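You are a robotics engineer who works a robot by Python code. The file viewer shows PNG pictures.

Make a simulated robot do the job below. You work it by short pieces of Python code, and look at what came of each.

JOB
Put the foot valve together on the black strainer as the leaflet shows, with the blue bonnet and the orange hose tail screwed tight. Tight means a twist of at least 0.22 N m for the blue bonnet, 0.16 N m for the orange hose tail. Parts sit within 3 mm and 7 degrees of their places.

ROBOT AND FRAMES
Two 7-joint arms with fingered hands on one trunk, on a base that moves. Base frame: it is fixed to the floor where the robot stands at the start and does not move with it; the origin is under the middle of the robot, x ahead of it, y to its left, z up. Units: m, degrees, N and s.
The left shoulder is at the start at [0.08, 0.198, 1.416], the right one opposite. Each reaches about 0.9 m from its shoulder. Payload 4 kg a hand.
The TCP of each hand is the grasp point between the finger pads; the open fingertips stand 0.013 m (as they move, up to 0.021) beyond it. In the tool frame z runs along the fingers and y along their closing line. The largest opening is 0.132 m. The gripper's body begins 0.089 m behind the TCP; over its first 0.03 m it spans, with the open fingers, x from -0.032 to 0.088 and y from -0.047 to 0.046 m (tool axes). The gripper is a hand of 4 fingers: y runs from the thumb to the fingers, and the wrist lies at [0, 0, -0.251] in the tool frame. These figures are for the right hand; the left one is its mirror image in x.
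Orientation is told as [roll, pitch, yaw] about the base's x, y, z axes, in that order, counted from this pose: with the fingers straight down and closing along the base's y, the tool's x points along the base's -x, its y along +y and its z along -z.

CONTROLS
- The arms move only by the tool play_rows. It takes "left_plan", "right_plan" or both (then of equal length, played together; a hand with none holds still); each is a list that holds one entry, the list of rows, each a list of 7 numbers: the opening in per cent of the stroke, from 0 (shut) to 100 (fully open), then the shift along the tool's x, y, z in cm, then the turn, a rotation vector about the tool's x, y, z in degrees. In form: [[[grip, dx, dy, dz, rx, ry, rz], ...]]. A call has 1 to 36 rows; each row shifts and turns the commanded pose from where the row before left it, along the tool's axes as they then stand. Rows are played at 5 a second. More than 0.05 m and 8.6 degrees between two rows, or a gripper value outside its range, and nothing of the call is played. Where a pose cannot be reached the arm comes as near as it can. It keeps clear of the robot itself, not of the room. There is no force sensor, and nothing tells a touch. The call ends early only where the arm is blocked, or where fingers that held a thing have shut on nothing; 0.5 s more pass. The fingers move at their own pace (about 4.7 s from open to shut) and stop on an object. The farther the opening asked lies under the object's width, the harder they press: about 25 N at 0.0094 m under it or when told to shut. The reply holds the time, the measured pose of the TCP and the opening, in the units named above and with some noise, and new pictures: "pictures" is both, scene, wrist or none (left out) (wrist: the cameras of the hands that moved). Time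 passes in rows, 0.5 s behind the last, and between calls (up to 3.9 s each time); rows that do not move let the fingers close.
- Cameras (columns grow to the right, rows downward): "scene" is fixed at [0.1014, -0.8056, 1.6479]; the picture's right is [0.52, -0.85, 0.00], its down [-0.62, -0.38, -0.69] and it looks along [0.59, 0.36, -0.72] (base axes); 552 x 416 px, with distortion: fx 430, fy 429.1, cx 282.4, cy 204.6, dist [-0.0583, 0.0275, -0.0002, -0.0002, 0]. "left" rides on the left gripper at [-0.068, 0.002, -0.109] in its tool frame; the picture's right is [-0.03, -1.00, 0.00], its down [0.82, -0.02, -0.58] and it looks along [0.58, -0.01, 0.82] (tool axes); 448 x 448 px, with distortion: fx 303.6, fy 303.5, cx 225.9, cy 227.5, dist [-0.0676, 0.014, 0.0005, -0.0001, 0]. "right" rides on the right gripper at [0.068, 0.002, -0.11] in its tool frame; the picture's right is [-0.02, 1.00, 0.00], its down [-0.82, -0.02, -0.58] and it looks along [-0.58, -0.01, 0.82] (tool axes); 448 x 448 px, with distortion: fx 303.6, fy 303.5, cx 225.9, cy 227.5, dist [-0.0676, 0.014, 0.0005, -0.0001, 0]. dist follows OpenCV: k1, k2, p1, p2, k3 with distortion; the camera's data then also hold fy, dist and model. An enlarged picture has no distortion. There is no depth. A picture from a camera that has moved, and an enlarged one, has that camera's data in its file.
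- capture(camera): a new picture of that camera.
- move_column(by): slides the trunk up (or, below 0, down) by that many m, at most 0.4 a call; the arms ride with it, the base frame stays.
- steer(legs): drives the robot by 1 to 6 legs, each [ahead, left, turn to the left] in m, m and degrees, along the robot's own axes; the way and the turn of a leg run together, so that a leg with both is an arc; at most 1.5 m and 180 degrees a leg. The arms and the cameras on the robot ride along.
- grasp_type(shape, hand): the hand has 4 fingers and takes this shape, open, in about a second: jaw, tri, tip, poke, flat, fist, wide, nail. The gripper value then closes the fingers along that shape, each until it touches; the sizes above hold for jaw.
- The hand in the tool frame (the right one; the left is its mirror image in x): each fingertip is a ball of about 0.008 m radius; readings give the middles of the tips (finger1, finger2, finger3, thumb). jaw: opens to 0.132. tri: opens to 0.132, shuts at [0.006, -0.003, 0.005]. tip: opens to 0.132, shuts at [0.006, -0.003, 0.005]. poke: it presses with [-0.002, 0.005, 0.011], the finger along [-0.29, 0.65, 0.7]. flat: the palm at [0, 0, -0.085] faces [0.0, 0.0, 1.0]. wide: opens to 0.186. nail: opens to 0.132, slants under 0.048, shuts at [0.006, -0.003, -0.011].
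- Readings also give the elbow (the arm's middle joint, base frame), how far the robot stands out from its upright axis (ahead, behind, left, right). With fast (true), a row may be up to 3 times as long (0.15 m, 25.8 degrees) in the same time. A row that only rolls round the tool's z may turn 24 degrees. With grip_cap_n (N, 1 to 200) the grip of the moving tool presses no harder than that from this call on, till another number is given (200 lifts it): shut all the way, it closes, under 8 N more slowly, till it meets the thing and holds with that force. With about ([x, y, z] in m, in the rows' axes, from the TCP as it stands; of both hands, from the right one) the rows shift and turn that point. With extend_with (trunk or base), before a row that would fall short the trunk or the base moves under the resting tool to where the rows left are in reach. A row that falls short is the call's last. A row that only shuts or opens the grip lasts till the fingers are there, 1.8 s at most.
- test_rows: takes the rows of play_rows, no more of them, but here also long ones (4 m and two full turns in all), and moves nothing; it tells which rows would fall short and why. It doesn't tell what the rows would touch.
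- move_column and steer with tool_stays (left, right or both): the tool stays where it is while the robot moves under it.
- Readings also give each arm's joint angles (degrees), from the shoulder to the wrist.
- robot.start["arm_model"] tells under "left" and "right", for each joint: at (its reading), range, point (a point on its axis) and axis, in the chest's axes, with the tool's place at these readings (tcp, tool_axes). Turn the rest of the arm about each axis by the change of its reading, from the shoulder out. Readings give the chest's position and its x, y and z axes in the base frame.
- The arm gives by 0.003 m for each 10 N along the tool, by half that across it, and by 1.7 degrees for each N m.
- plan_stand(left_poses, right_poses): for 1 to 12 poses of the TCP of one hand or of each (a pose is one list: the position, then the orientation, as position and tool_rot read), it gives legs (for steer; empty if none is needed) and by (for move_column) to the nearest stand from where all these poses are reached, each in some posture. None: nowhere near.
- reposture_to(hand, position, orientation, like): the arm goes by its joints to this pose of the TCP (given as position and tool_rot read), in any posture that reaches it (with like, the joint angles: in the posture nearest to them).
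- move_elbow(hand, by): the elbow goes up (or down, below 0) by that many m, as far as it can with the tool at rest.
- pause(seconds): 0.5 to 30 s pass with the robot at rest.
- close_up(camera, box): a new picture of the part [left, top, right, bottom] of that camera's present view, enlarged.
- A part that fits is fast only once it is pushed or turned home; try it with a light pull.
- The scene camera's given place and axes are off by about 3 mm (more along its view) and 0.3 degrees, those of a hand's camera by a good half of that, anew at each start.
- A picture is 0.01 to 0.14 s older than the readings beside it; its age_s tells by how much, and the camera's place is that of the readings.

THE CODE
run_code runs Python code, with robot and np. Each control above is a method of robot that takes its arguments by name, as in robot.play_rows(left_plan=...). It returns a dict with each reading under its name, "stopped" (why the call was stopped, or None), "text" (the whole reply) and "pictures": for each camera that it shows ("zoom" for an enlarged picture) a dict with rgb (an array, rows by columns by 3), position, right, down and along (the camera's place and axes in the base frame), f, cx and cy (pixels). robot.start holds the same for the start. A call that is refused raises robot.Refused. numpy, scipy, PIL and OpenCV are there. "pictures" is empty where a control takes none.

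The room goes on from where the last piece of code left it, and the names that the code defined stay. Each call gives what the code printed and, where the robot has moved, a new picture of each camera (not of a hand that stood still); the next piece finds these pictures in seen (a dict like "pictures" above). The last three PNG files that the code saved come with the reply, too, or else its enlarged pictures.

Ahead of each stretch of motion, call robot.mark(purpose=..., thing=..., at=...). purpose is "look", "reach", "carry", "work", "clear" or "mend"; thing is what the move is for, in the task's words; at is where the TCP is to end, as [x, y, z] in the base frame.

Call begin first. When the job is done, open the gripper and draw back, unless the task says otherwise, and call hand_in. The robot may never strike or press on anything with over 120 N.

Request:
begin()

```text
The code runs in /workdir/runs/start0.
clock: 0.0
left_position: [0.6144, 0.0682, 1.0975]
left_tool_rot: [0.0, 0.1, 0.1]
left_finger_gap: 0.1319
left_shape: jaw
left_fingertips: [[-0.0178, 0.0742, 0.0049], [0.0179, 0.074, 0.0049], [0.0176, -0.0746, 0.0051], [-0.0186, -0.0745, 0.0051]]
left_joint angles: [-13.6, 30.3, 40.8, 44.0, 114.8, 154.0, -141.7]
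left_elbow: [0.3284, 0.1397, 1.249]
right_position: [0.3435, -0.3707, 0.9885]
right_tool_rot: [0.0, -0.1, 0.1]
right_finger_gap: 0.1323
right_shape: jaw
right_fingertips: [[0.018, 0.0741, 0.0059], [-0.0178, 0.0742, 0.0044], [-0.0179, -0.0743, 0.0047], [0.0185, -0.074, 0.0042]]
right_joint angles: [33.7, -41.5, 75.9, 74.6, 54.1, -140.1, -69.7]
right_elbow: [0.0935, -0.2039, 1.1712]
trunk travel left (down, up): [-0.825, 0.015]
robot x, y, heading: [-0.0039, -0.0032, -0.1]
stands out: [0.709, 0.275, 0.279, 0.455]
chest position: [0.0027, -0.0004, 1.4181]
chest axes: [[1.0, 0.0, -0.0022], [0.0, 1.0, 0.0007], [0.0022, -0.0007, 1.0]]
at 0 s; pictures: scene, right, left
```

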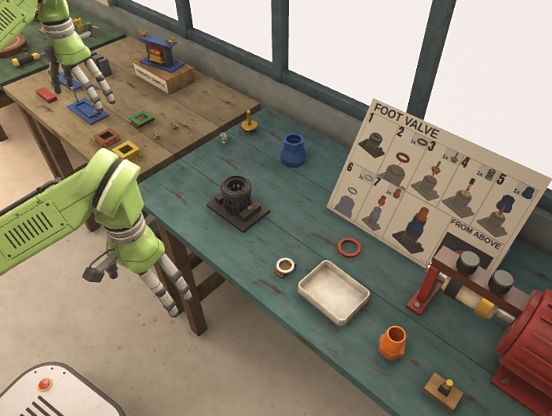

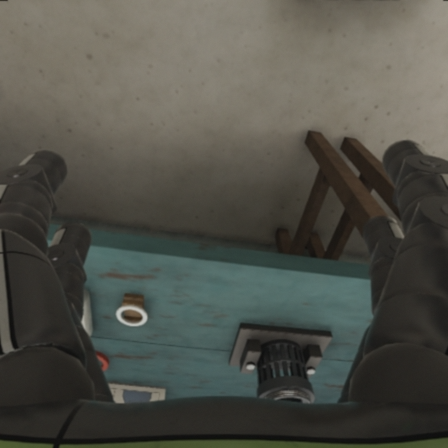

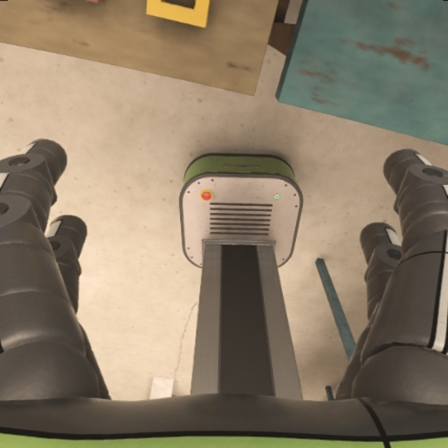

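```python
from PIL import Image
import json
print(robot.start.keys())
print(json.dumps(robot.start["arm_model"],default=str)[:4000])
def zoom(cam,box,name=None):
    r=robot.close_up(camera=cam,box=box)
    p=r['pictures']['zoom']
    if name: Image.fromarray(p['rgb']).save(name)
    return p
p=zoom('scene',[320,90,552,290],'a.png')
print({k:v for k,v in p.items() if k!='rgb'},p['rgb'].shape)
p=zoom('scene',[345,100,455,200],'b.png')
p=zoom('scene',[435,140,545,240],'c.png')
```

```text
dict_keys(['stopped', 'text', 'clock', 'left_position', 'left_tool_rot', 'left_finger_gap', 'left_shape', 'left_fingertips', 'left_joint angles', 'left_elbow', 'right_position', 'right_tool_rot', 'right_finger_gap', 'right_shape', 'right_fingertips', 'right_joint angles', 'right_elbow', 'trunk travel left (down, up)', 'robot x, y, heading', 'stands out', 'chest position', 'chest axes', 'pictures', 'arm_model'])
{"left": {"at": [-13.57, 30.35, 40.8, 44.0, 114.76, 154.01, -141.66], "range": [[-107.0, 107.0], [-66.0, 124.0], [-26.0, 95.0], [2.0, 147.0], [-164.0, 164.0], [-164.0, 164.0], [-172.0, 172.0]], "point": [[0.0767, 0.1986, 0.0972], [0.0769, 0.1985, -0.0028], [0.1597, 0.1785, -0.1476], [0.3256, 0.1385, -0.1674], [0.4263, 0.1141, -0.1582], [0.6087, 0.0701, -0.0697], [0.609, 0.0701, -0.1397]], "axis": [[-0.0022, 0.0007, 1.0], [-0.2346, -0.9721, 0.0002], [-0.2346, -0.9721, 0.0002], [-0.2346, -0.9721, 0.0002], [-0.879, 0.2121, -0.427], [-0.6809, 0.5375, 0.4974], [-0.0034, 0.0008, 1.0]], "slides": [false, false, false, false, false, false, false], "tcp": [0.6096, 0.0699, -0.321], "tool_axes": [[-1.0, -0.0001, -0.0034], [-0.0001, 1.0, -0.0008], [0.0034, -0.0008, -1.0]]}, "right": {"at": [33.71, -41.46, 75.93, 74.62, 54.06, -140.15, -69.67], "range": [[-107.0, 107.0], [-66.0, 124.0], [-26.0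, 95.0], [2.0, 147.0], [-164.0, 164.0], [-164.0, 164.0], [-172.0, 172.0]], "point": [[0.0767, -0.1965, 0.0975], [0.0769, -0.1966, -0.0026], [-0.0153, -0.1349, -0.1287], [0.0887, -0.2042, -0.2464], [0.1753, -0.262, -0.2483], [0.3382, -0.3708, -0.18], [0.3385, -0.3709, -0.25]], "axis": [[0.0022, -0.0007, -1.0], [-0.555, -0.8318, -0.0006], [-0.555, -0.8318, -0.0006], [-0.555, -0.8318, -0.0006], [0.7853, -0.5243, 0.3292], [0.3029, -0.8127, -0.4977], [0.0036, -0.0017, -1.0]], "slides": [false, false, false, false, false, false, false], "tcp": [0.3391, -0.3712, -0.4314], "tool_axes": [[-1.0, -0.0004, -0.0036], [-0.0004, 1.0, -0.0017], [0.0036, -0.0017, -1.0]]}}
{'position': array([ 0.1014, -0.8056,  1.6479]), 'right': array([ 0.5223, -0.8527,  0.    ]), 'down': array([-0.6161, -0.3774, -0.6914]), 'along': array([ 0.5896,  0.3611, -0.7225]), 'f': 875.7, 'cx': -39.7, 'cy': 238.9, 'age_s': 0.065} (417, 552, 3)
at 0 s; pictures: a.png, b.png, c.png
```

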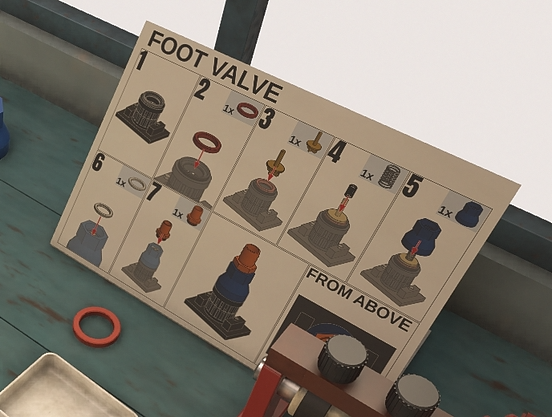

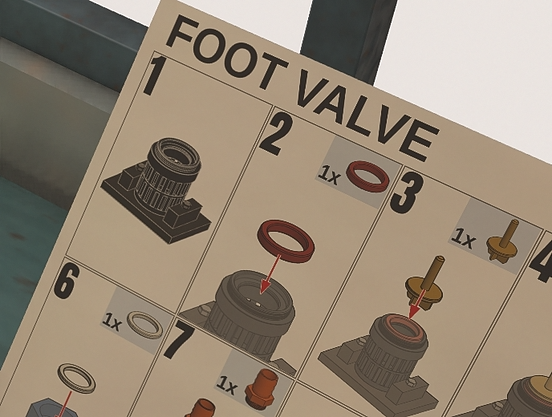

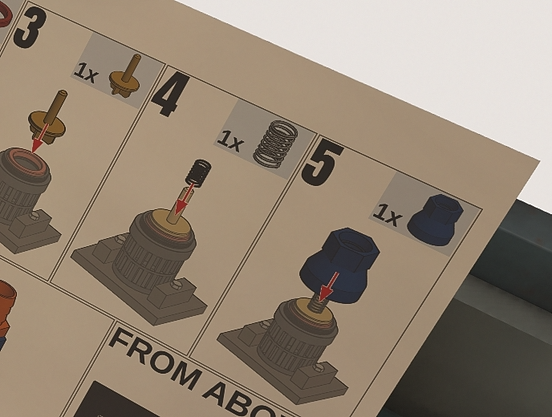

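```python
p=zoom('scene',[325,170,415,240],'a.png')
p=zoom('scene',[385,195,475,265],'b.png')
p=zoom('scene',[195,165,285,235],'c.png')
```

```text
at 0 s; pictures: a.png, b.png, c.png
```

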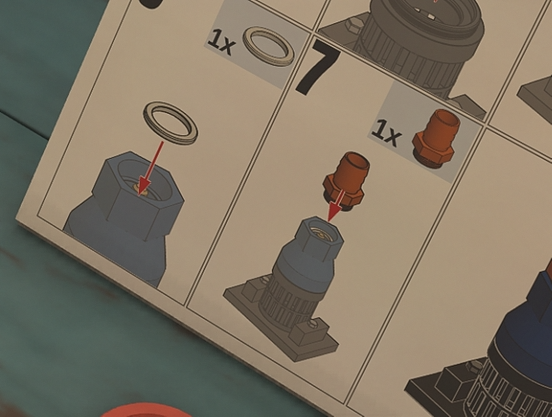

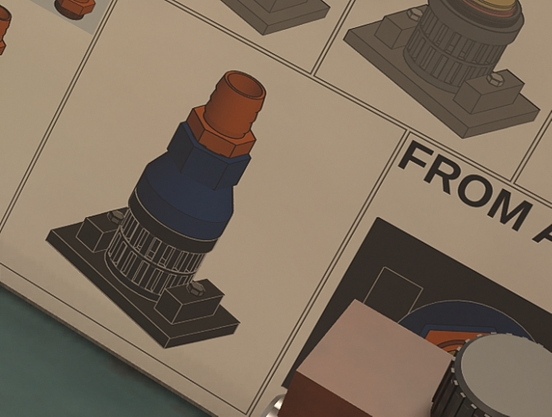

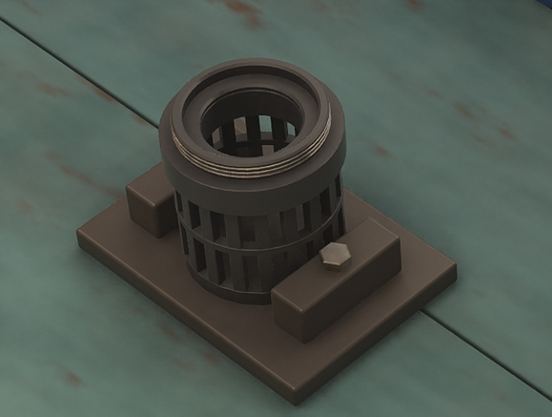

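```python
p=zoom('scene',[210,100,310,175],'a.png')
p=zoom('scene',[268,225,368,300],'b.png')
p=zoom('scene',[365,315,485,415],'c.png')
```

```text
at 0 s; pictures: a.png, b.png, c.png
```

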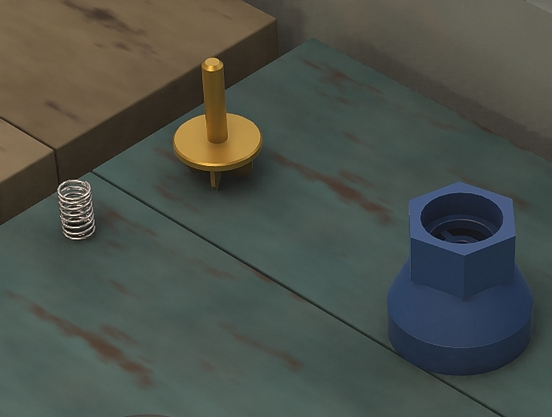

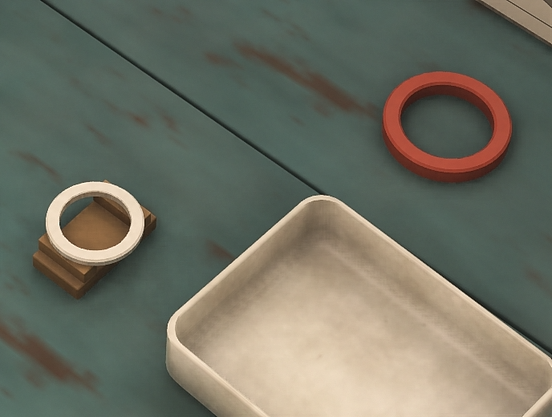

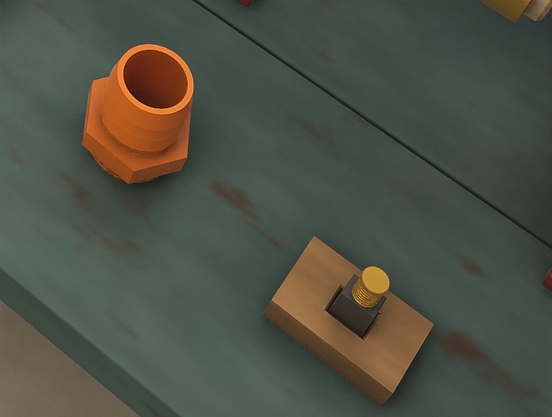

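```python
import cv2
from scipy.spatial.transform import Rotation as Rot
Z={}
def zoom(cam,box,key=None,save=None,up=2):
    r=robot.close_up(camera=cam,box=[int(b) for b in box])
    p=r['pictures']['zoom']
    if key: Z[key]=p
    if save: show(p,save,up=up)
    return p
def show(p,name,up=2,crop=None,pts=None,gamma=1.0,grid=True):
    im=p['rgb'] if isinstance(p,dict) else p
    x0=y0=0
    if crop: x0,y0,x1,y1=crop; im=im[y0:y1,x0:x1]
    if gamma!=1: im=(255*(im/255.)**gamma).astype(np.uint8)
    im=cv2.resize(np.ascontiguousarray(im),None,fx=up,fy=up,interpolation=cv2.INTER_CUBIC)
    h,w=im.shape[:2]
    if grid:
        st=50 if up<=2 else (20 if up<=5 else 10)
        for x in range((x0//st+1)*st,x0+w//up,st):
            X=int((x-x0+.5)*up); cv2.line(im,(X,0),(X,8),(255,255,0),1); cv2.putText(im,str(x),(X-12,20),0,0.4,(255,255,0),1)
        for y in range((y0//st+1)*st,y0+h//up,st):
            Y=int((y-y0+.5)*up); cv2.line(im,(0,Y),(8,Y),(255,255,0),1); cv2.putText(im,str(y),(10,Y+4),0,0.4,(255,255,0),1)
    if pts is not None:
        for q in pts:
            c=(0,255,0) if len(q)<3 else q[2]
            cv2.circle(im,(int(round((q[0]-x0+.5)*up-.5)),int(round((q[1]-y0+.5)*up-.5))),1,c,-1)
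    Image.fromarray(im).save(name)
def ray(p,u,v):
    f=p['f']; fy=p.get('fy',f)
    x=(u-p['cx'])/f; y=(v-p['cy'])/fy
    if p.get('dist') is not None:
        K=np.array([[f,0,p['cx']],[0,fy,p['cy']],[0,0,1]])
        x,y=cv2.undistortPoints(np.array([[[u,v]]],float),K,np.array(p['dist'],float))[0,0]
    d=np.array(p['along'])+x*np.array(p['right'])+y*np.array(p['down'])
    return np.array(p['position']),d/np.linalg.norm(d)
def proj(p,P):
    P=np.atleast_2d(P)-np.array(p['position'])
    z=P@np.array(p['along']); x=P@np.array(p['right'])/z; y=P@np.array(p['down'])/z
    if p.get('dist') is not None:
        k1,k2,p1,p2,k3=p['dist']; r2=x*x+y*y; s=1+k1*r2+k2*r2*r2+k3*r2**3
        x,y=x*s+2*p1*x*y+p2*(r2+2*x*x), y*s+p1*(r2+2*y*y)+2*p2*x*y
    return np.stack([p['cx']+p['f']*x,p['cy']+p.get('fy',p['f'])*y],-1)
def onz(p,u,v,z):
    o,d=ray(p,u,v); return o+d*(z-o[2])/d[2]
def tri(*rays):
    A=np.zeros((3,3));b=np.zeros(3)
    for o,d in rays:
        M=np.eye(3)-np.outer(d,d);A+=M;b+=M@o
    P=np.linalg.solve(A,b)
    return P,[np.linalg.norm(np.cross(P-o,d)) for o,d in rays]
np.set_printoptions(precision=4,suppress=True,linewidth=150)
for k,v in robot.start['pictures'].items(): print(k,{a:b for a,b in v.items() if a!='rgb'})
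zoom('right',[225,305,340,420],'r_str','a.png')
zoom('right',[95,275,170,350],'r_wash','b.png')
zoom('scene',[192,165,284,234],'s_str','c.png')
for k,v in Z.items(): print(k,v['rgb'].shape,{a:b for a,b in v.items() if a!='rgb'})
```

```text
scene {'position': array([ 0.1014, -0.8056,  1.6479]), 'right': array([ 0.5223, -0.8527,  0.    ]), 'down': array([-0.6161, -0.3774, -0.6914]), 'along': array([ 0.5896,  0.3611, -0.7225]), 'f': 430.0, 'cx': 282.4, 'cy': 204.6, 'fy': 429.1, 'dist': array([-0.0583,  0.0275, -0.0002, -0.0002,  0.    ]), 'model': 'radial', 'age_s': 0.065}
right {'position': array([ 0.2752, -0.3703,  1.097 ]), 'right': array([ 0.0245,  0.9997, -0.0007]), 'down': array([ 0.8169, -0.0196,  0.5765]), 'along': array([ 0.5763, -0.0148, -0.8172]), 'f': 303.6, 'cx': 225.9, 'cy': 227.5, 'fy': 303.5, 'dist': array([-0.0676,  0.014 ,  0.0005, -0.0001,  0.    ]), 'model': 'radial', 'age_s': 0.039}
left {'position': array([0.6822, 0.0702, 1.2076]), 'right': array([ 0.026 , -0.9997,  0.0003]), 'down': array([-0.8152, -0.0211,  0.5788]), 'along': array([-0.5785, -0.0153, -0.8155]), 'f': 303.6, 'cx': 225.9, 'cy': 227.5, 'fy': 303.5, 'dist': array([-0.0676,  0.014 ,  0.0005, -0.0001,  0.    ]), 'model': 'radial', 'age_s': 0.043}
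r_str (448, 448, 3) {'position': array([ 0.2752, -0.3703,  1.097 ]), 'right': array([ 0.0245,  0.9997, -0.0007]), 'down': array([ 0.8169, -0.0196,  0.5765]), 'along': array([ 0.5763, -0.0148, -0.8172]), 'f': 1120.6, 'cx': 7.4, 'cy': -287.4, 'age_s': 0.039}
r_wash (448, 448, 3) {'position': array([ 0.2752, -0.3703,  1.097 ]), 'right': array([ 0.0245,  0.9997, -0.0007]), 'down': array([ 0.8169, -0.0196,  0.5765]), 'along': array([ 0.5763, -0.0148, -0.8172]), 'f': 1749.6, 'cx': 771.4, 'cy': -274.6, 'age_s': 0.039}
s_str (417, 552, 3) {'position': array([ 0.1014, -0.8056,  1.6479]), 'right': array([ 0.5223, -0.8527,  0.    ]), 'down': array([-0.6161, -0.3774, -0.6914]), 'along': array([ 0.5896,  0.3611, -0.7225]), 'f': 2571.8, 'cx': 542.3, 'cy': 239.1, 'age_s': 0.065}
at 0 s; pictures: a.png, b.png, c.png
```

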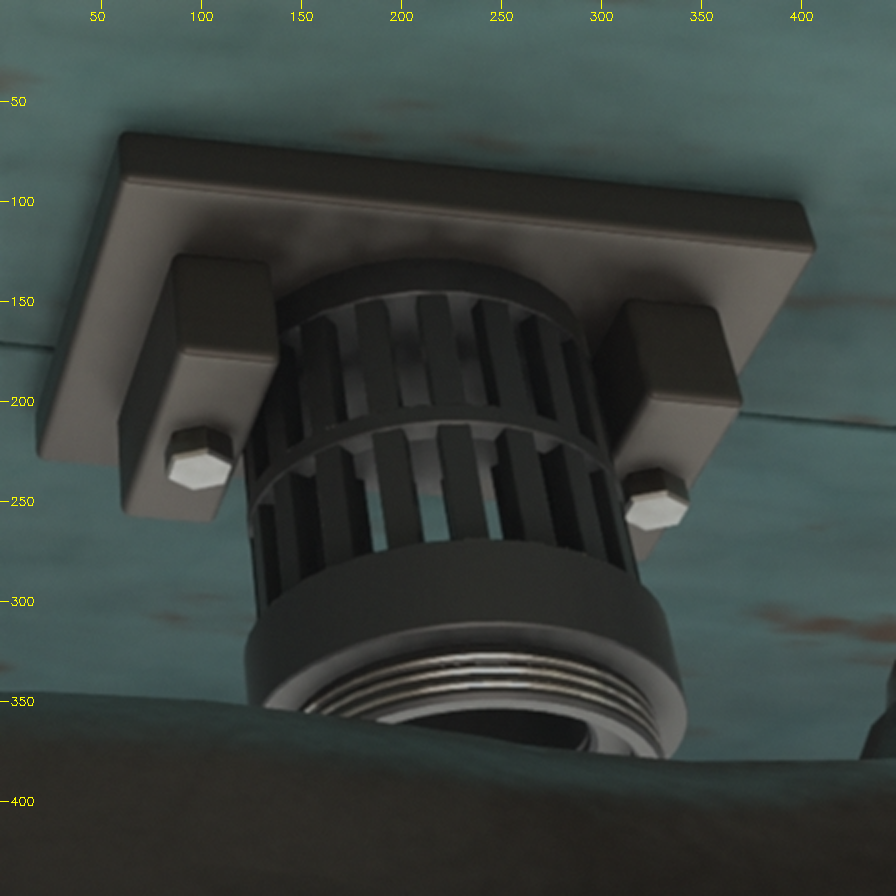

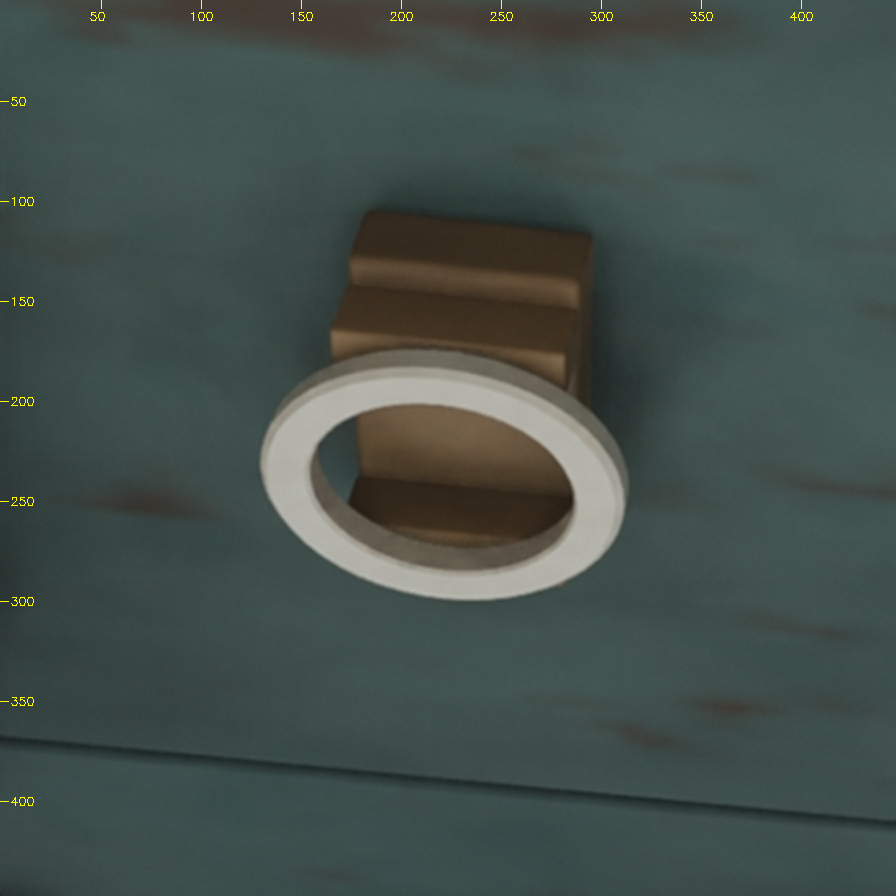

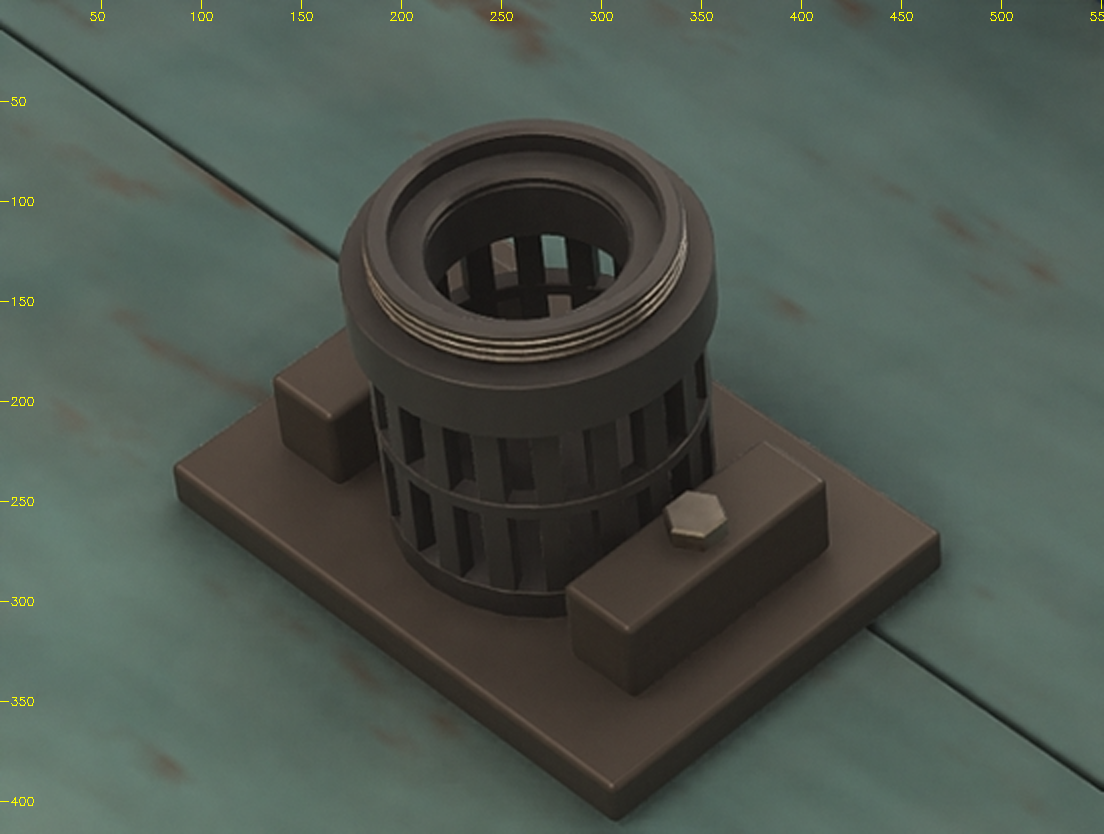

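```python
for a,b in [((62,89),(307.5,393)),((407,124),(87,234)),((18,227),(470,267)),((99,234),(347,257)),((61,65),(308,411)),((401,100),(89,249))]:
    print(tri(ray(Z['r_str'],*a),ray(Z['s_str'],*b)))
zoom('scene',[240,233,332,302],'s_wash','a.png')
zoom('scene',[303,212,395,281],'s_red','b.png')
zoom('scene',[347,308,439,377],'s_or','c.png')
```

```text
(array([ 0.6439, -0.3584,  0.8272]), [np.float64(0.0001232720159798759), np.float64(0.00012327201597983227)])
(array([ 0.6685, -0.2218,  0.8275]), [np.float64(0.0003046261367080926), np.float64(0.00030462613670806854)])
(array([ 0.7403, -0.3773,  0.827 ]), [np.float64(8.924576130106788e-05), np.float64(8.924576130092981e-05)])
(array([ 0.6952, -0.345 ,  0.8564]), [np.float64(1.7463852233541504e-05), np.float64(1.7463852233713344e-05)])
(array([ 0.6429, -0.3585,  0.8167]), [np.float64(9.40139210752745e-06), np.float64(9.401392107533224e-06)])
(array([ 0.6695, -0.2205,  0.8159]), [np.float64(4.249735407146402e-05), np.float64(4.2497354071300365e-05)])
at 0 s; pictures: a.png, b.png, c.png
```

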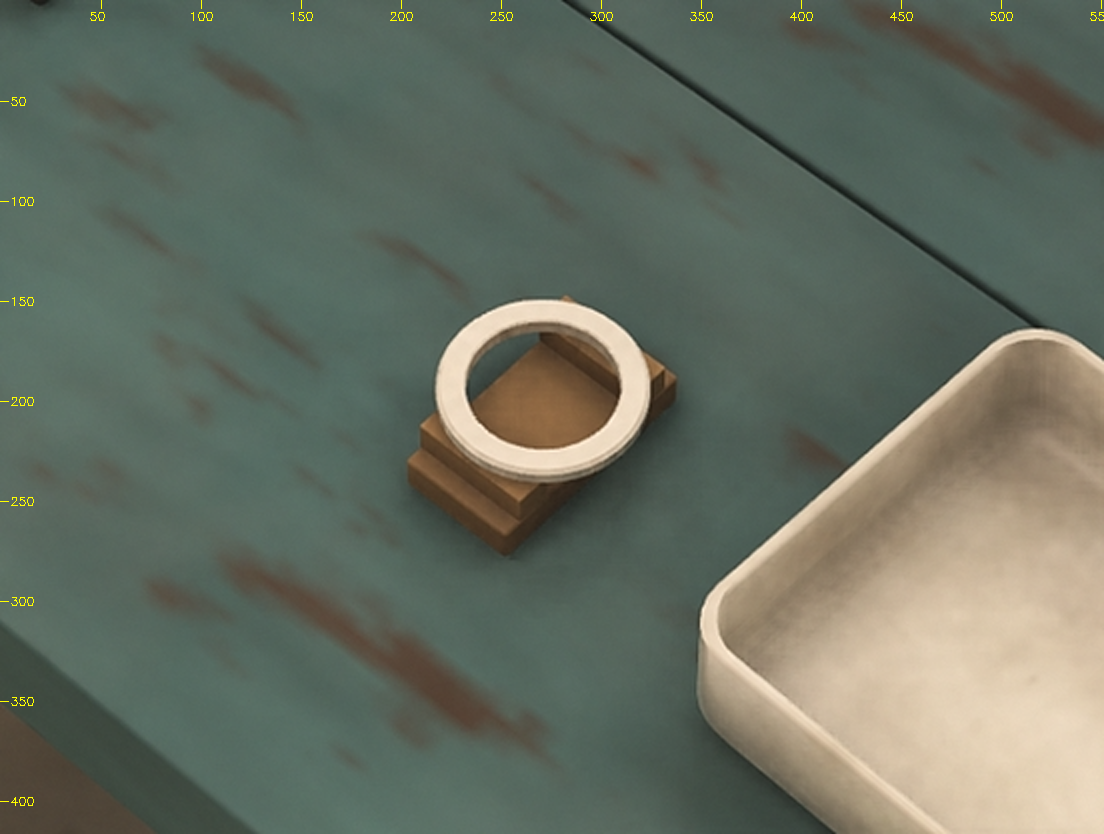

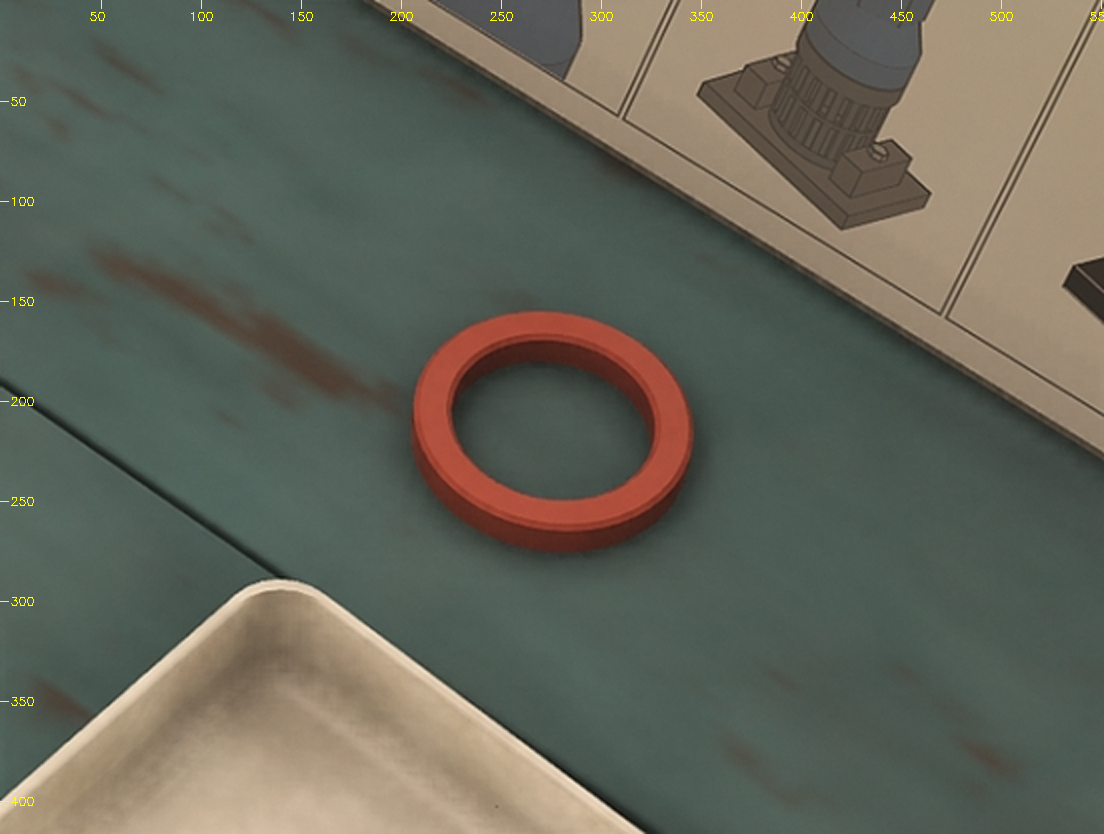

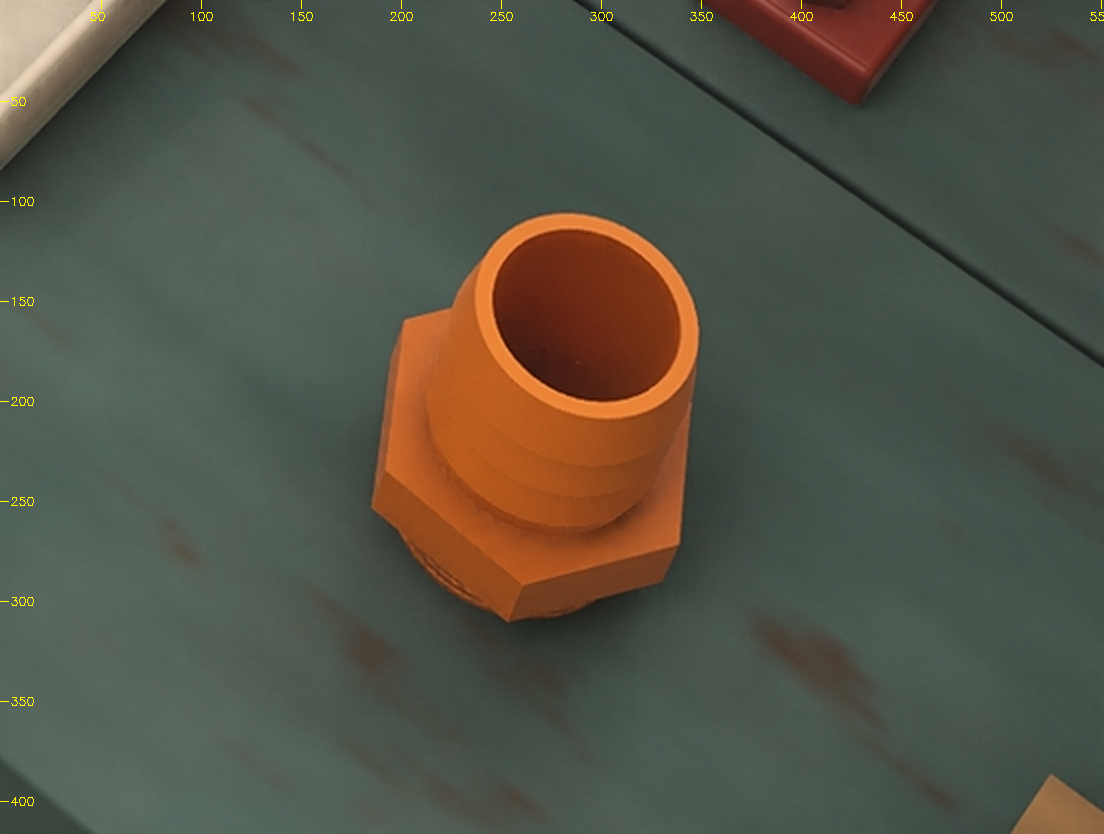

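```python
zoom('scene',[192,92,284,161],'s_pop',None); show(Z['s_pop'],'a.png',up=4,crop=(140,80,420,330),gamma=.8)
zoom('scene',[247,116,339,185],'s_bon',None); show(Z['s_bon'],'b.png',up=4,crop=(160,80,400,330),gamma=.6)
show(robot.capture(camera='scene')['pictures']['scene'],'c.png',up=2)
```

```text
at 0 s; pictures: a.png, b.png, c.png
```

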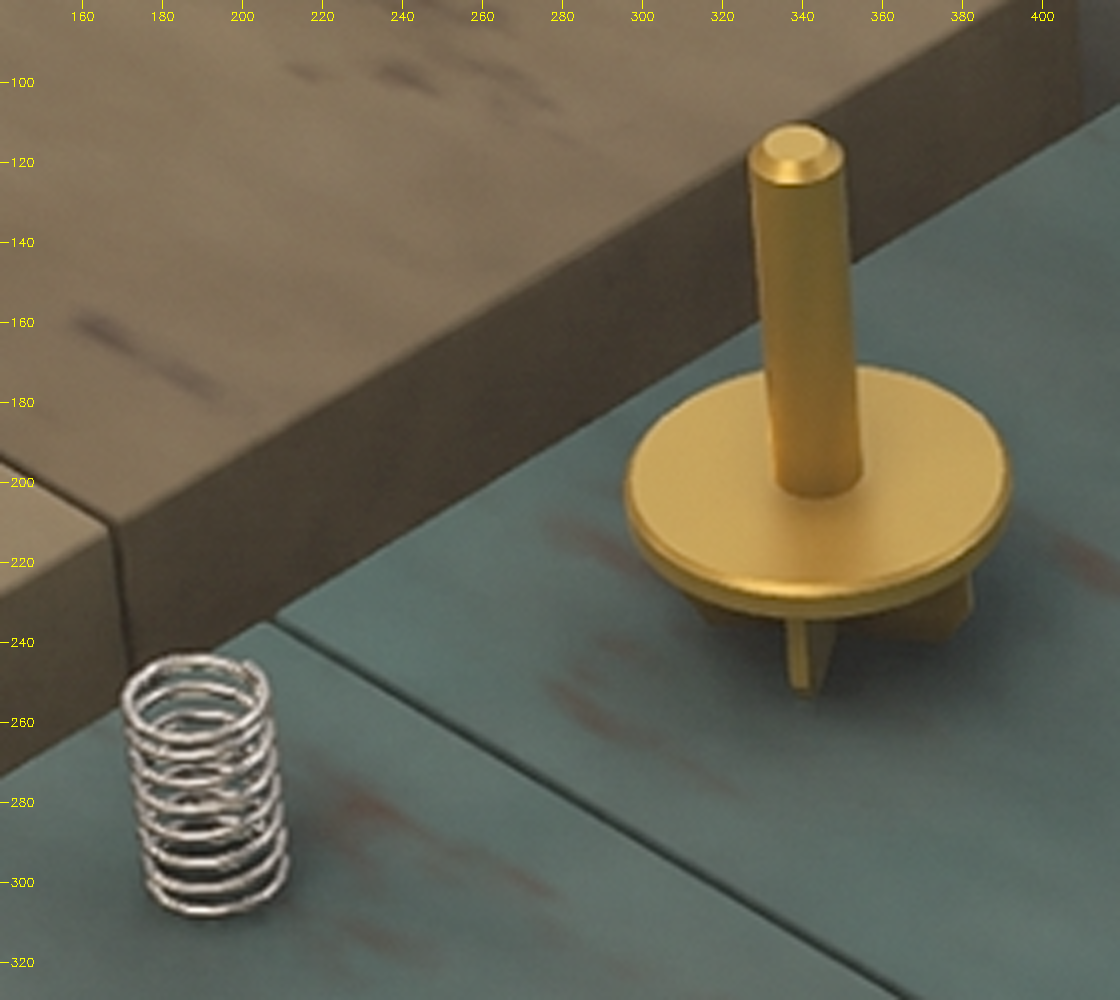

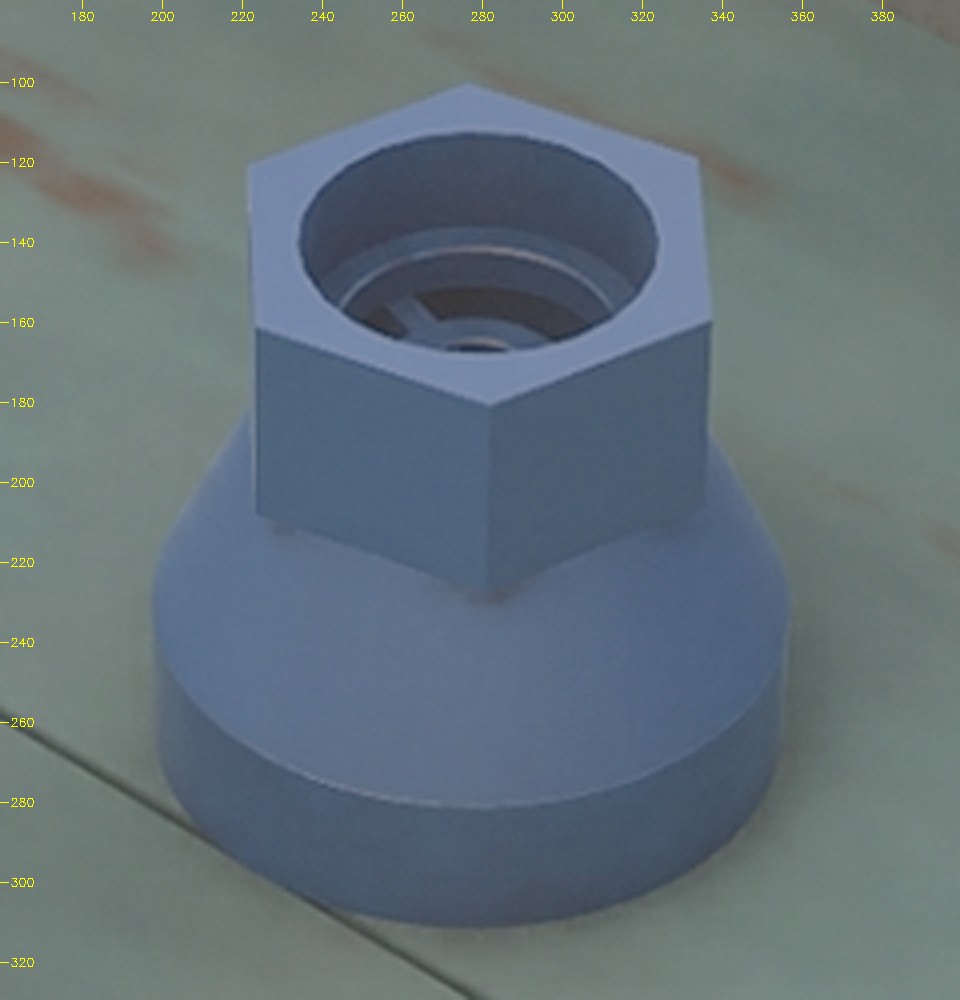

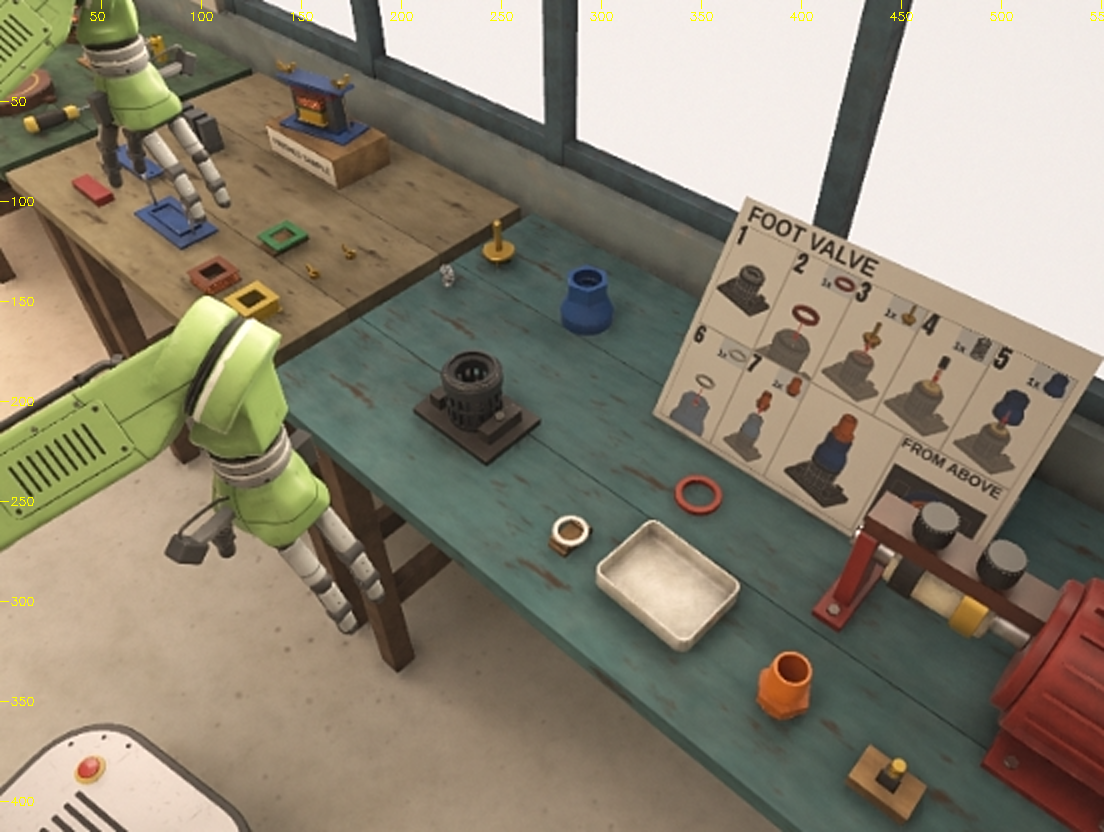

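```python
from scipy.optimize import least_squares
from scipy.ndimage import map_coordinates, gaussian_filter
ZT=0.8165
def circ(c,r,z,a0=0,a1=360,n=120):
    a=np.radians(np.linspace(a0,a1,n)); return np.stack([c[0]+r*np.cos(a),c[1]+r*np.sin(a),np.full(n,z)],-1)
def fitc(P):
    P=np.array(P)[:,:2]; A=np.c_[2*P,np.ones(len(P))]; s=np.linalg.lstsq(A,(P**2).sum(1),rcond=None)[0]
    return s[:2],np.sqrt(s[2]+s[0]**2+s[1]**2)
def pc(p,pts,z): return fitc([onz(p,*q,z) for q in pts])
def zat(p,u,v,c):
    o,d=ray(p,u,v); t=np.dot(np.array(c[:2])-o[:2],d[:2])/np.dot(d[:2],d[:2]); P=o+t*d; return P[2],np.linalg.norm(P[:2]-c[:2])
def snap(p,P3,w=4,sign=0,thr=1.5,ch=None,sig=0.8):
    """edge points near the projected curve; sign +1: brighter outward (normal to the right of travel flipped to point away from the centroid)"""
    im=p['rgb'].astype(float)
    uv=proj(p,P3); t=np.gradient(uv,axis=0); t/=np.linalg.norm(t,axis=1)[:,None]; n=np.c_[t[:,1],-t[:,0]]
    if ((uv-uv.mean(0))*n).sum()<0: n=-n
    s=np.arange(-w,w+.01,.25); out=[]
    chans=[gaussian_filter(im[...,k],sig) for k in range(3)] if ch is None else [gaussian_filter(im@np.array(ch,float),sig)]
    for q,m in zip(uv,n):
        X=q[0]+s*m[0];Y=q[1]+s*m[1]
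        if X.min()<0 or Y.min()<0 or X.max()>im.shape[1]-1 or Y.max()>im.shape[0]-1: continue
        g=np.array([np.gradient(map_coordinates(c,[Y,X],order=1),s) for c in chans])
        g=np.sqrt((g**2).mean(0)) if sign==0 else sign*g.mean(0)
        g=gaussian_filter(g,2)
        k=np.argmax(g)
        if 0<k<len(s)-1 and g[k]>thr:
            d=(g[k-1]-g[k+1])/(2*(g[k-1]-2*g[k]+g[k+1])); out.append(q+m*(s[k]+d*.25))
    return np.array(out)
def rfit(p,pts,z,it=3):
    W=np.array([onz(p,*q,z) for q in pts]); k=np.ones(len(W),bool)
    for _ in range(it):
        c,r=fitc(W[k]); e=np.linalg.norm(W[:,:2]-c,axis=1)-r; k=abs(e)<max(2.2*e[k].std(),5e-5)
    return c,r,e[k].std(),k.sum()
p=Z['s_bon']
c,r=pc(p,[(278,311),(199,265),(355,265),(220,296),(335,296)],ZT); print('bonnet rough',c,r)
view=np.degrees(np.arctan2(*(p['position'][:2]-c)[::-1]))
pts=snap(p,circ(c,r,ZT,view-75,view+75),ch=[0,-1,1],thr=.3); print(rfit(p,pts,ZT))
cb=rfit(p,pts,ZT)[0]
hx=[(276.5,100),(334,119),(337,160),(282,180.5),(223.5,161),(221,121)]
for z in [.89,.895,.9,.905]:
    W=np.array([onz(p,*q,z) for q in hx]); m=W.mean(0); print(z,m,np.linalg.norm(W-m,axis=1),np.degrees(np.arctan2((W-m)[:,1],(W-m)[:,0])))
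p=Z['s_red']
for z in [.823,.825]: print('red',z,pc(p,[(207,205),(346,215),(270,155),(283,264)],z),pc(p,[(225,205),(327,215),(270,168),(282,250)],z))
print('red bottom',pc(p,[(283,276),(207,218),(345,228),(230,258),(325,259)],ZT))
print('wash',tri(ray(Z['s_wash'],271.5,194),ray(Z['r_wash'],220.5,242.5)))
print(pc(Z['s_wash'],[(218,194),(325,194),(271,149),(271,238)],.836),pc(Z['s_wash'],[(233,194),(310,194),(271,162),(271,224)],.836))
p=Z['s_pop']; cs=onz(p,193,296,ZT); print('spring',cs,zat(p,188.5,254,cs),np.linalg.norm(onz(p,175,296,ZT)-onz(p,212,296,ZT)))
p=Z['s_str']
c=np.array([ 0.6685, -0.2218])/2+np.array([0.7403, -0.3773])/2; print('str',c,zat(p,262,113,c))
```

```text
bonnet rough [ 0.958  -0.3188] 0.03910367774344759
(array([ 0.958 , -0.3185]), np.float64(0.03917987379254659), np.float64(7.268947904489644e-05), np.int64(113))
0.89 [ 0.9588 -0.318   0.89  ] [0.0315 0.0314 0.0313 0.0309 0.0311 0.0314] [  32.6592  -27.1577  -88.1018 -146.9241  152.8765   93.405 ]
0.895 [ 0.9532 -0.3212  0.895 ] [0.0313 0.0312 0.0311 0.0307 0.0309 0.0312] [  32.6592  -27.1577  -88.1018 -146.9241  152.8765   93.405 ]
0.9 [ 0.9475 -0.3244  0.9   ] [0.0311 0.031  0.0309 0.0305 0.0307 0.031 ] [  32.6592  -27.1577  -88.1018 -146.9241  152.8765   93.405 ]
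0.905 [ 0.9418 -0.3277  0.905 ] [0.0309 0.0308 0.0307 0.0303 0.0305 0.0307] [  32.6592  -27.1577  -88.1018 -146.9241  152.8765   93.405 ]
red 0.823 (array([ 0.7385, -0.6061]), np.float64(0.028110823201233957)) (array([ 0.7385, -0.6059]), np.float64(0.02089496467272622))
red 0.825 (array([ 0.737 , -0.6066]), np.float64(0.028042667489752808)) (array([ 0.737 , -0.6064]), np.float64(0.020844304072233654))
red bottom (array([ 0.7379, -0.6065]), np.float64(0.0279058568346658))
wash (array([ 0.6031, -0.5062,  0.8351]), [np.float64(0.00017535876912394698), np.float64(0.00017535876912390532)])
(array([ 0.6028, -0.5063]), np.float64(0.02076660532490933)) (array([ 0.6028, -0.5063]), np.float64(0.014709588172043106))
spring [ 0.9199 -0.09    0.8165] (np.float64(0.8435605904366192), np.float64(0.0003419474469245608)) 0.019354596354141496
str [ 0.7044 -0.2995] (np.float64(0.9103252685805043), np.float64(0.00012892206785532933))
at 0 s; pictures: none, as the robot has not moved
```

```python
p=Z['s_str']; CS=np.array([0.7044,-0.2995])
def avgzoom(cam,box,n=4,key=None):
    ps=[zoom(cam,box) for _ in range(n)]
    p=dict(ps[0]); p['rgb']=np.mean([q['rgb'] for q in ps],0).round().astype(np.uint8)
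    for k in ['position','right','down','along']: p[k]=np.mean([q[k] for q in ps],0)
    if key: Z[key]=p
    return p
show(p,'a.png',up=5,crop=(160,45,370,230),gamma=.6)
for nm,q in dict(rimin=[(193,113),(333,111),(262,67),(263,160),(215,80),(312,145)],rimout=[(182,115),(343,112),(263,167)]).items():
    for z in [.908,.910,.912]: print(nm,z,pc(p,q,z))
for z in [.900,.902,.904,.906]: print('bore',z,pc(p,[(211,128),(316,126),(262,89),(230,98),(296,98)],z))
for z in [.896,.898,.900,.902]: print('shoulder',z,pc(p,[(170,132),(358,129),(264,194),(200,176),(330,175)],z))
p=Z['s_pop']
for z in [.835,.838,.841,.844]:
    c,r=pc(p,[(296,201),(392,197),(346,170),(342,229)],z); print('pop',z,c,r,zat(p,338.5,115.5,c), np.linalg.norm(onz(p,340,253,ZT)[:2]-c), np.linalg.norm(onz(p,377,239,ZT)[:2]-c), np.linalg.norm(onz(p,317,236,ZT)[:2]-c))
print('stem dia',23.5/p['f']*np.dot(np.r_[c,.88]-p['position'],p['along']))
p=Z['s_or']
for z in [.84,.845,.85]:
    W=np.array([onz(p,*q,z) for q in [(201.5,159),(192,234),(261,292),(339,271)]]); c,r=fitc(W); print('or',z,c,r,np.degrees(np.arctan2(W[:,1]-c[1],W[:,0]-c[0])),zat(p,292.5,157,c),zat(p,254,311,W[2]))
print(pc(p,[(237,148),(349,165),(282,106),(303,208)],.88))
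```

```text
rimin 0.908 (array([ 0.7067, -0.2979]), np.float64(0.028968019317777823))
rimin 0.91 (array([ 0.705 , -0.2993]), np.float64(0.028889716792253734))
rimin 0.912 (array([ 0.7034, -0.3007]), np.float64(0.028811414266731217))
rimout 0.908 (array([ 0.7075, -0.2973]), np.float64(0.033612850026032204))
rimout 0.91 (array([ 0.7059, -0.2987]), np.float64(0.033521992207331645))
rimout 0.912 (array([ 0.7043, -0.3   ]), np.float64(0.03343113438863366))
bore 0.9 (array([ 0.7069, -0.2969]), np.float64(0.021985150242776457))
bore 0.902 (array([ 0.7053, -0.2983]), np.float64(0.021926358558751427))
bore 0.904 (array([ 0.7037, -0.2996]), np.float64(0.021867566874700973))
bore 0.906 (array([ 0.702, -0.301]), np.float64(0.021808775190677383))
shoulder 0.896 (array([ 0.7098, -0.2962]), np.float64(0.03959781026275))
shoulder 0.898 (array([ 0.7081, -0.2975]), np.float64(0.03949248293129258))
shoulder 0.9 (array([ 0.7065, -0.2989]), np.float64(0.03938715559983144))
shoulder 0.902 (array([ 0.7049, -0.3002]), np.float64(0.039281828268368665))
pop 0.835 [ 1.0109 -0.1244] 0.02607271055158657 (np.float64(0.8875419488947125), np.float64(5.3914790584453296e-05)) 0.02274287550430218 0.020046344333617006 0.016968611762435967
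pop 0.838 [ 1.0076 -0.1269] 0.025976489452254795 (np.float64(0.8903480433138456), np.float64(5.3715818566530595e-05)) 0.018632436357990594 0.0178869292625552 0.015923699646968187
pop 0.841 [ 1.0042 -0.1294] 0.025880268352928035 (np.float64(0.893154137732984), np.float64(5.351684651050487e-05)) 0.014569536774744653 0.01652885278867428 0.015948951517772352
pop 0.844 [ 1.0008 -0.1319] 0.025784047253596995 (np.float64(0.8959602321521208), np.float64(5.331787446735787e-05)) 0.010608936694709387 0.016175231971808077 0.017039610246450038
stem dia 0.012171878256135008
or 0.84 [ 0.5462 -0.7905] 0.028071624053298917 [  75.8507  135.878  -163.9171 -103.6514] (np.float64(0.8812327694394623), np.float64(1.1808684583598481e-05)) (np.float64(0.8256265968410627), np.float64(0.000312425205605403))
or 0.845 [ 0.5435 -0.7906] 0.02789789200691557 [  75.8507  135.878  -163.9171 -103.6514] (np.float64(0.8859775845809337), np.float64(1.173560199622589e-05)) (np.float64(0.8307155521768649), np.float64(0.00031049164201084117))
or 0.85 [ 0.5407 -0.7907] 0.027724159960537016 [  75.8507  135.878  -163.9171 -103.6514] (np.float64(0.8907223997224151), np.float64(1.1662519407070427e-05)) (np.float64(0.8358045075126674), np.float64(0.0003085580784162775))
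(array([ 0.5473, -0.7905]), np.float64(0.017962382520802844))
at 0 s; pictures: a.png
```

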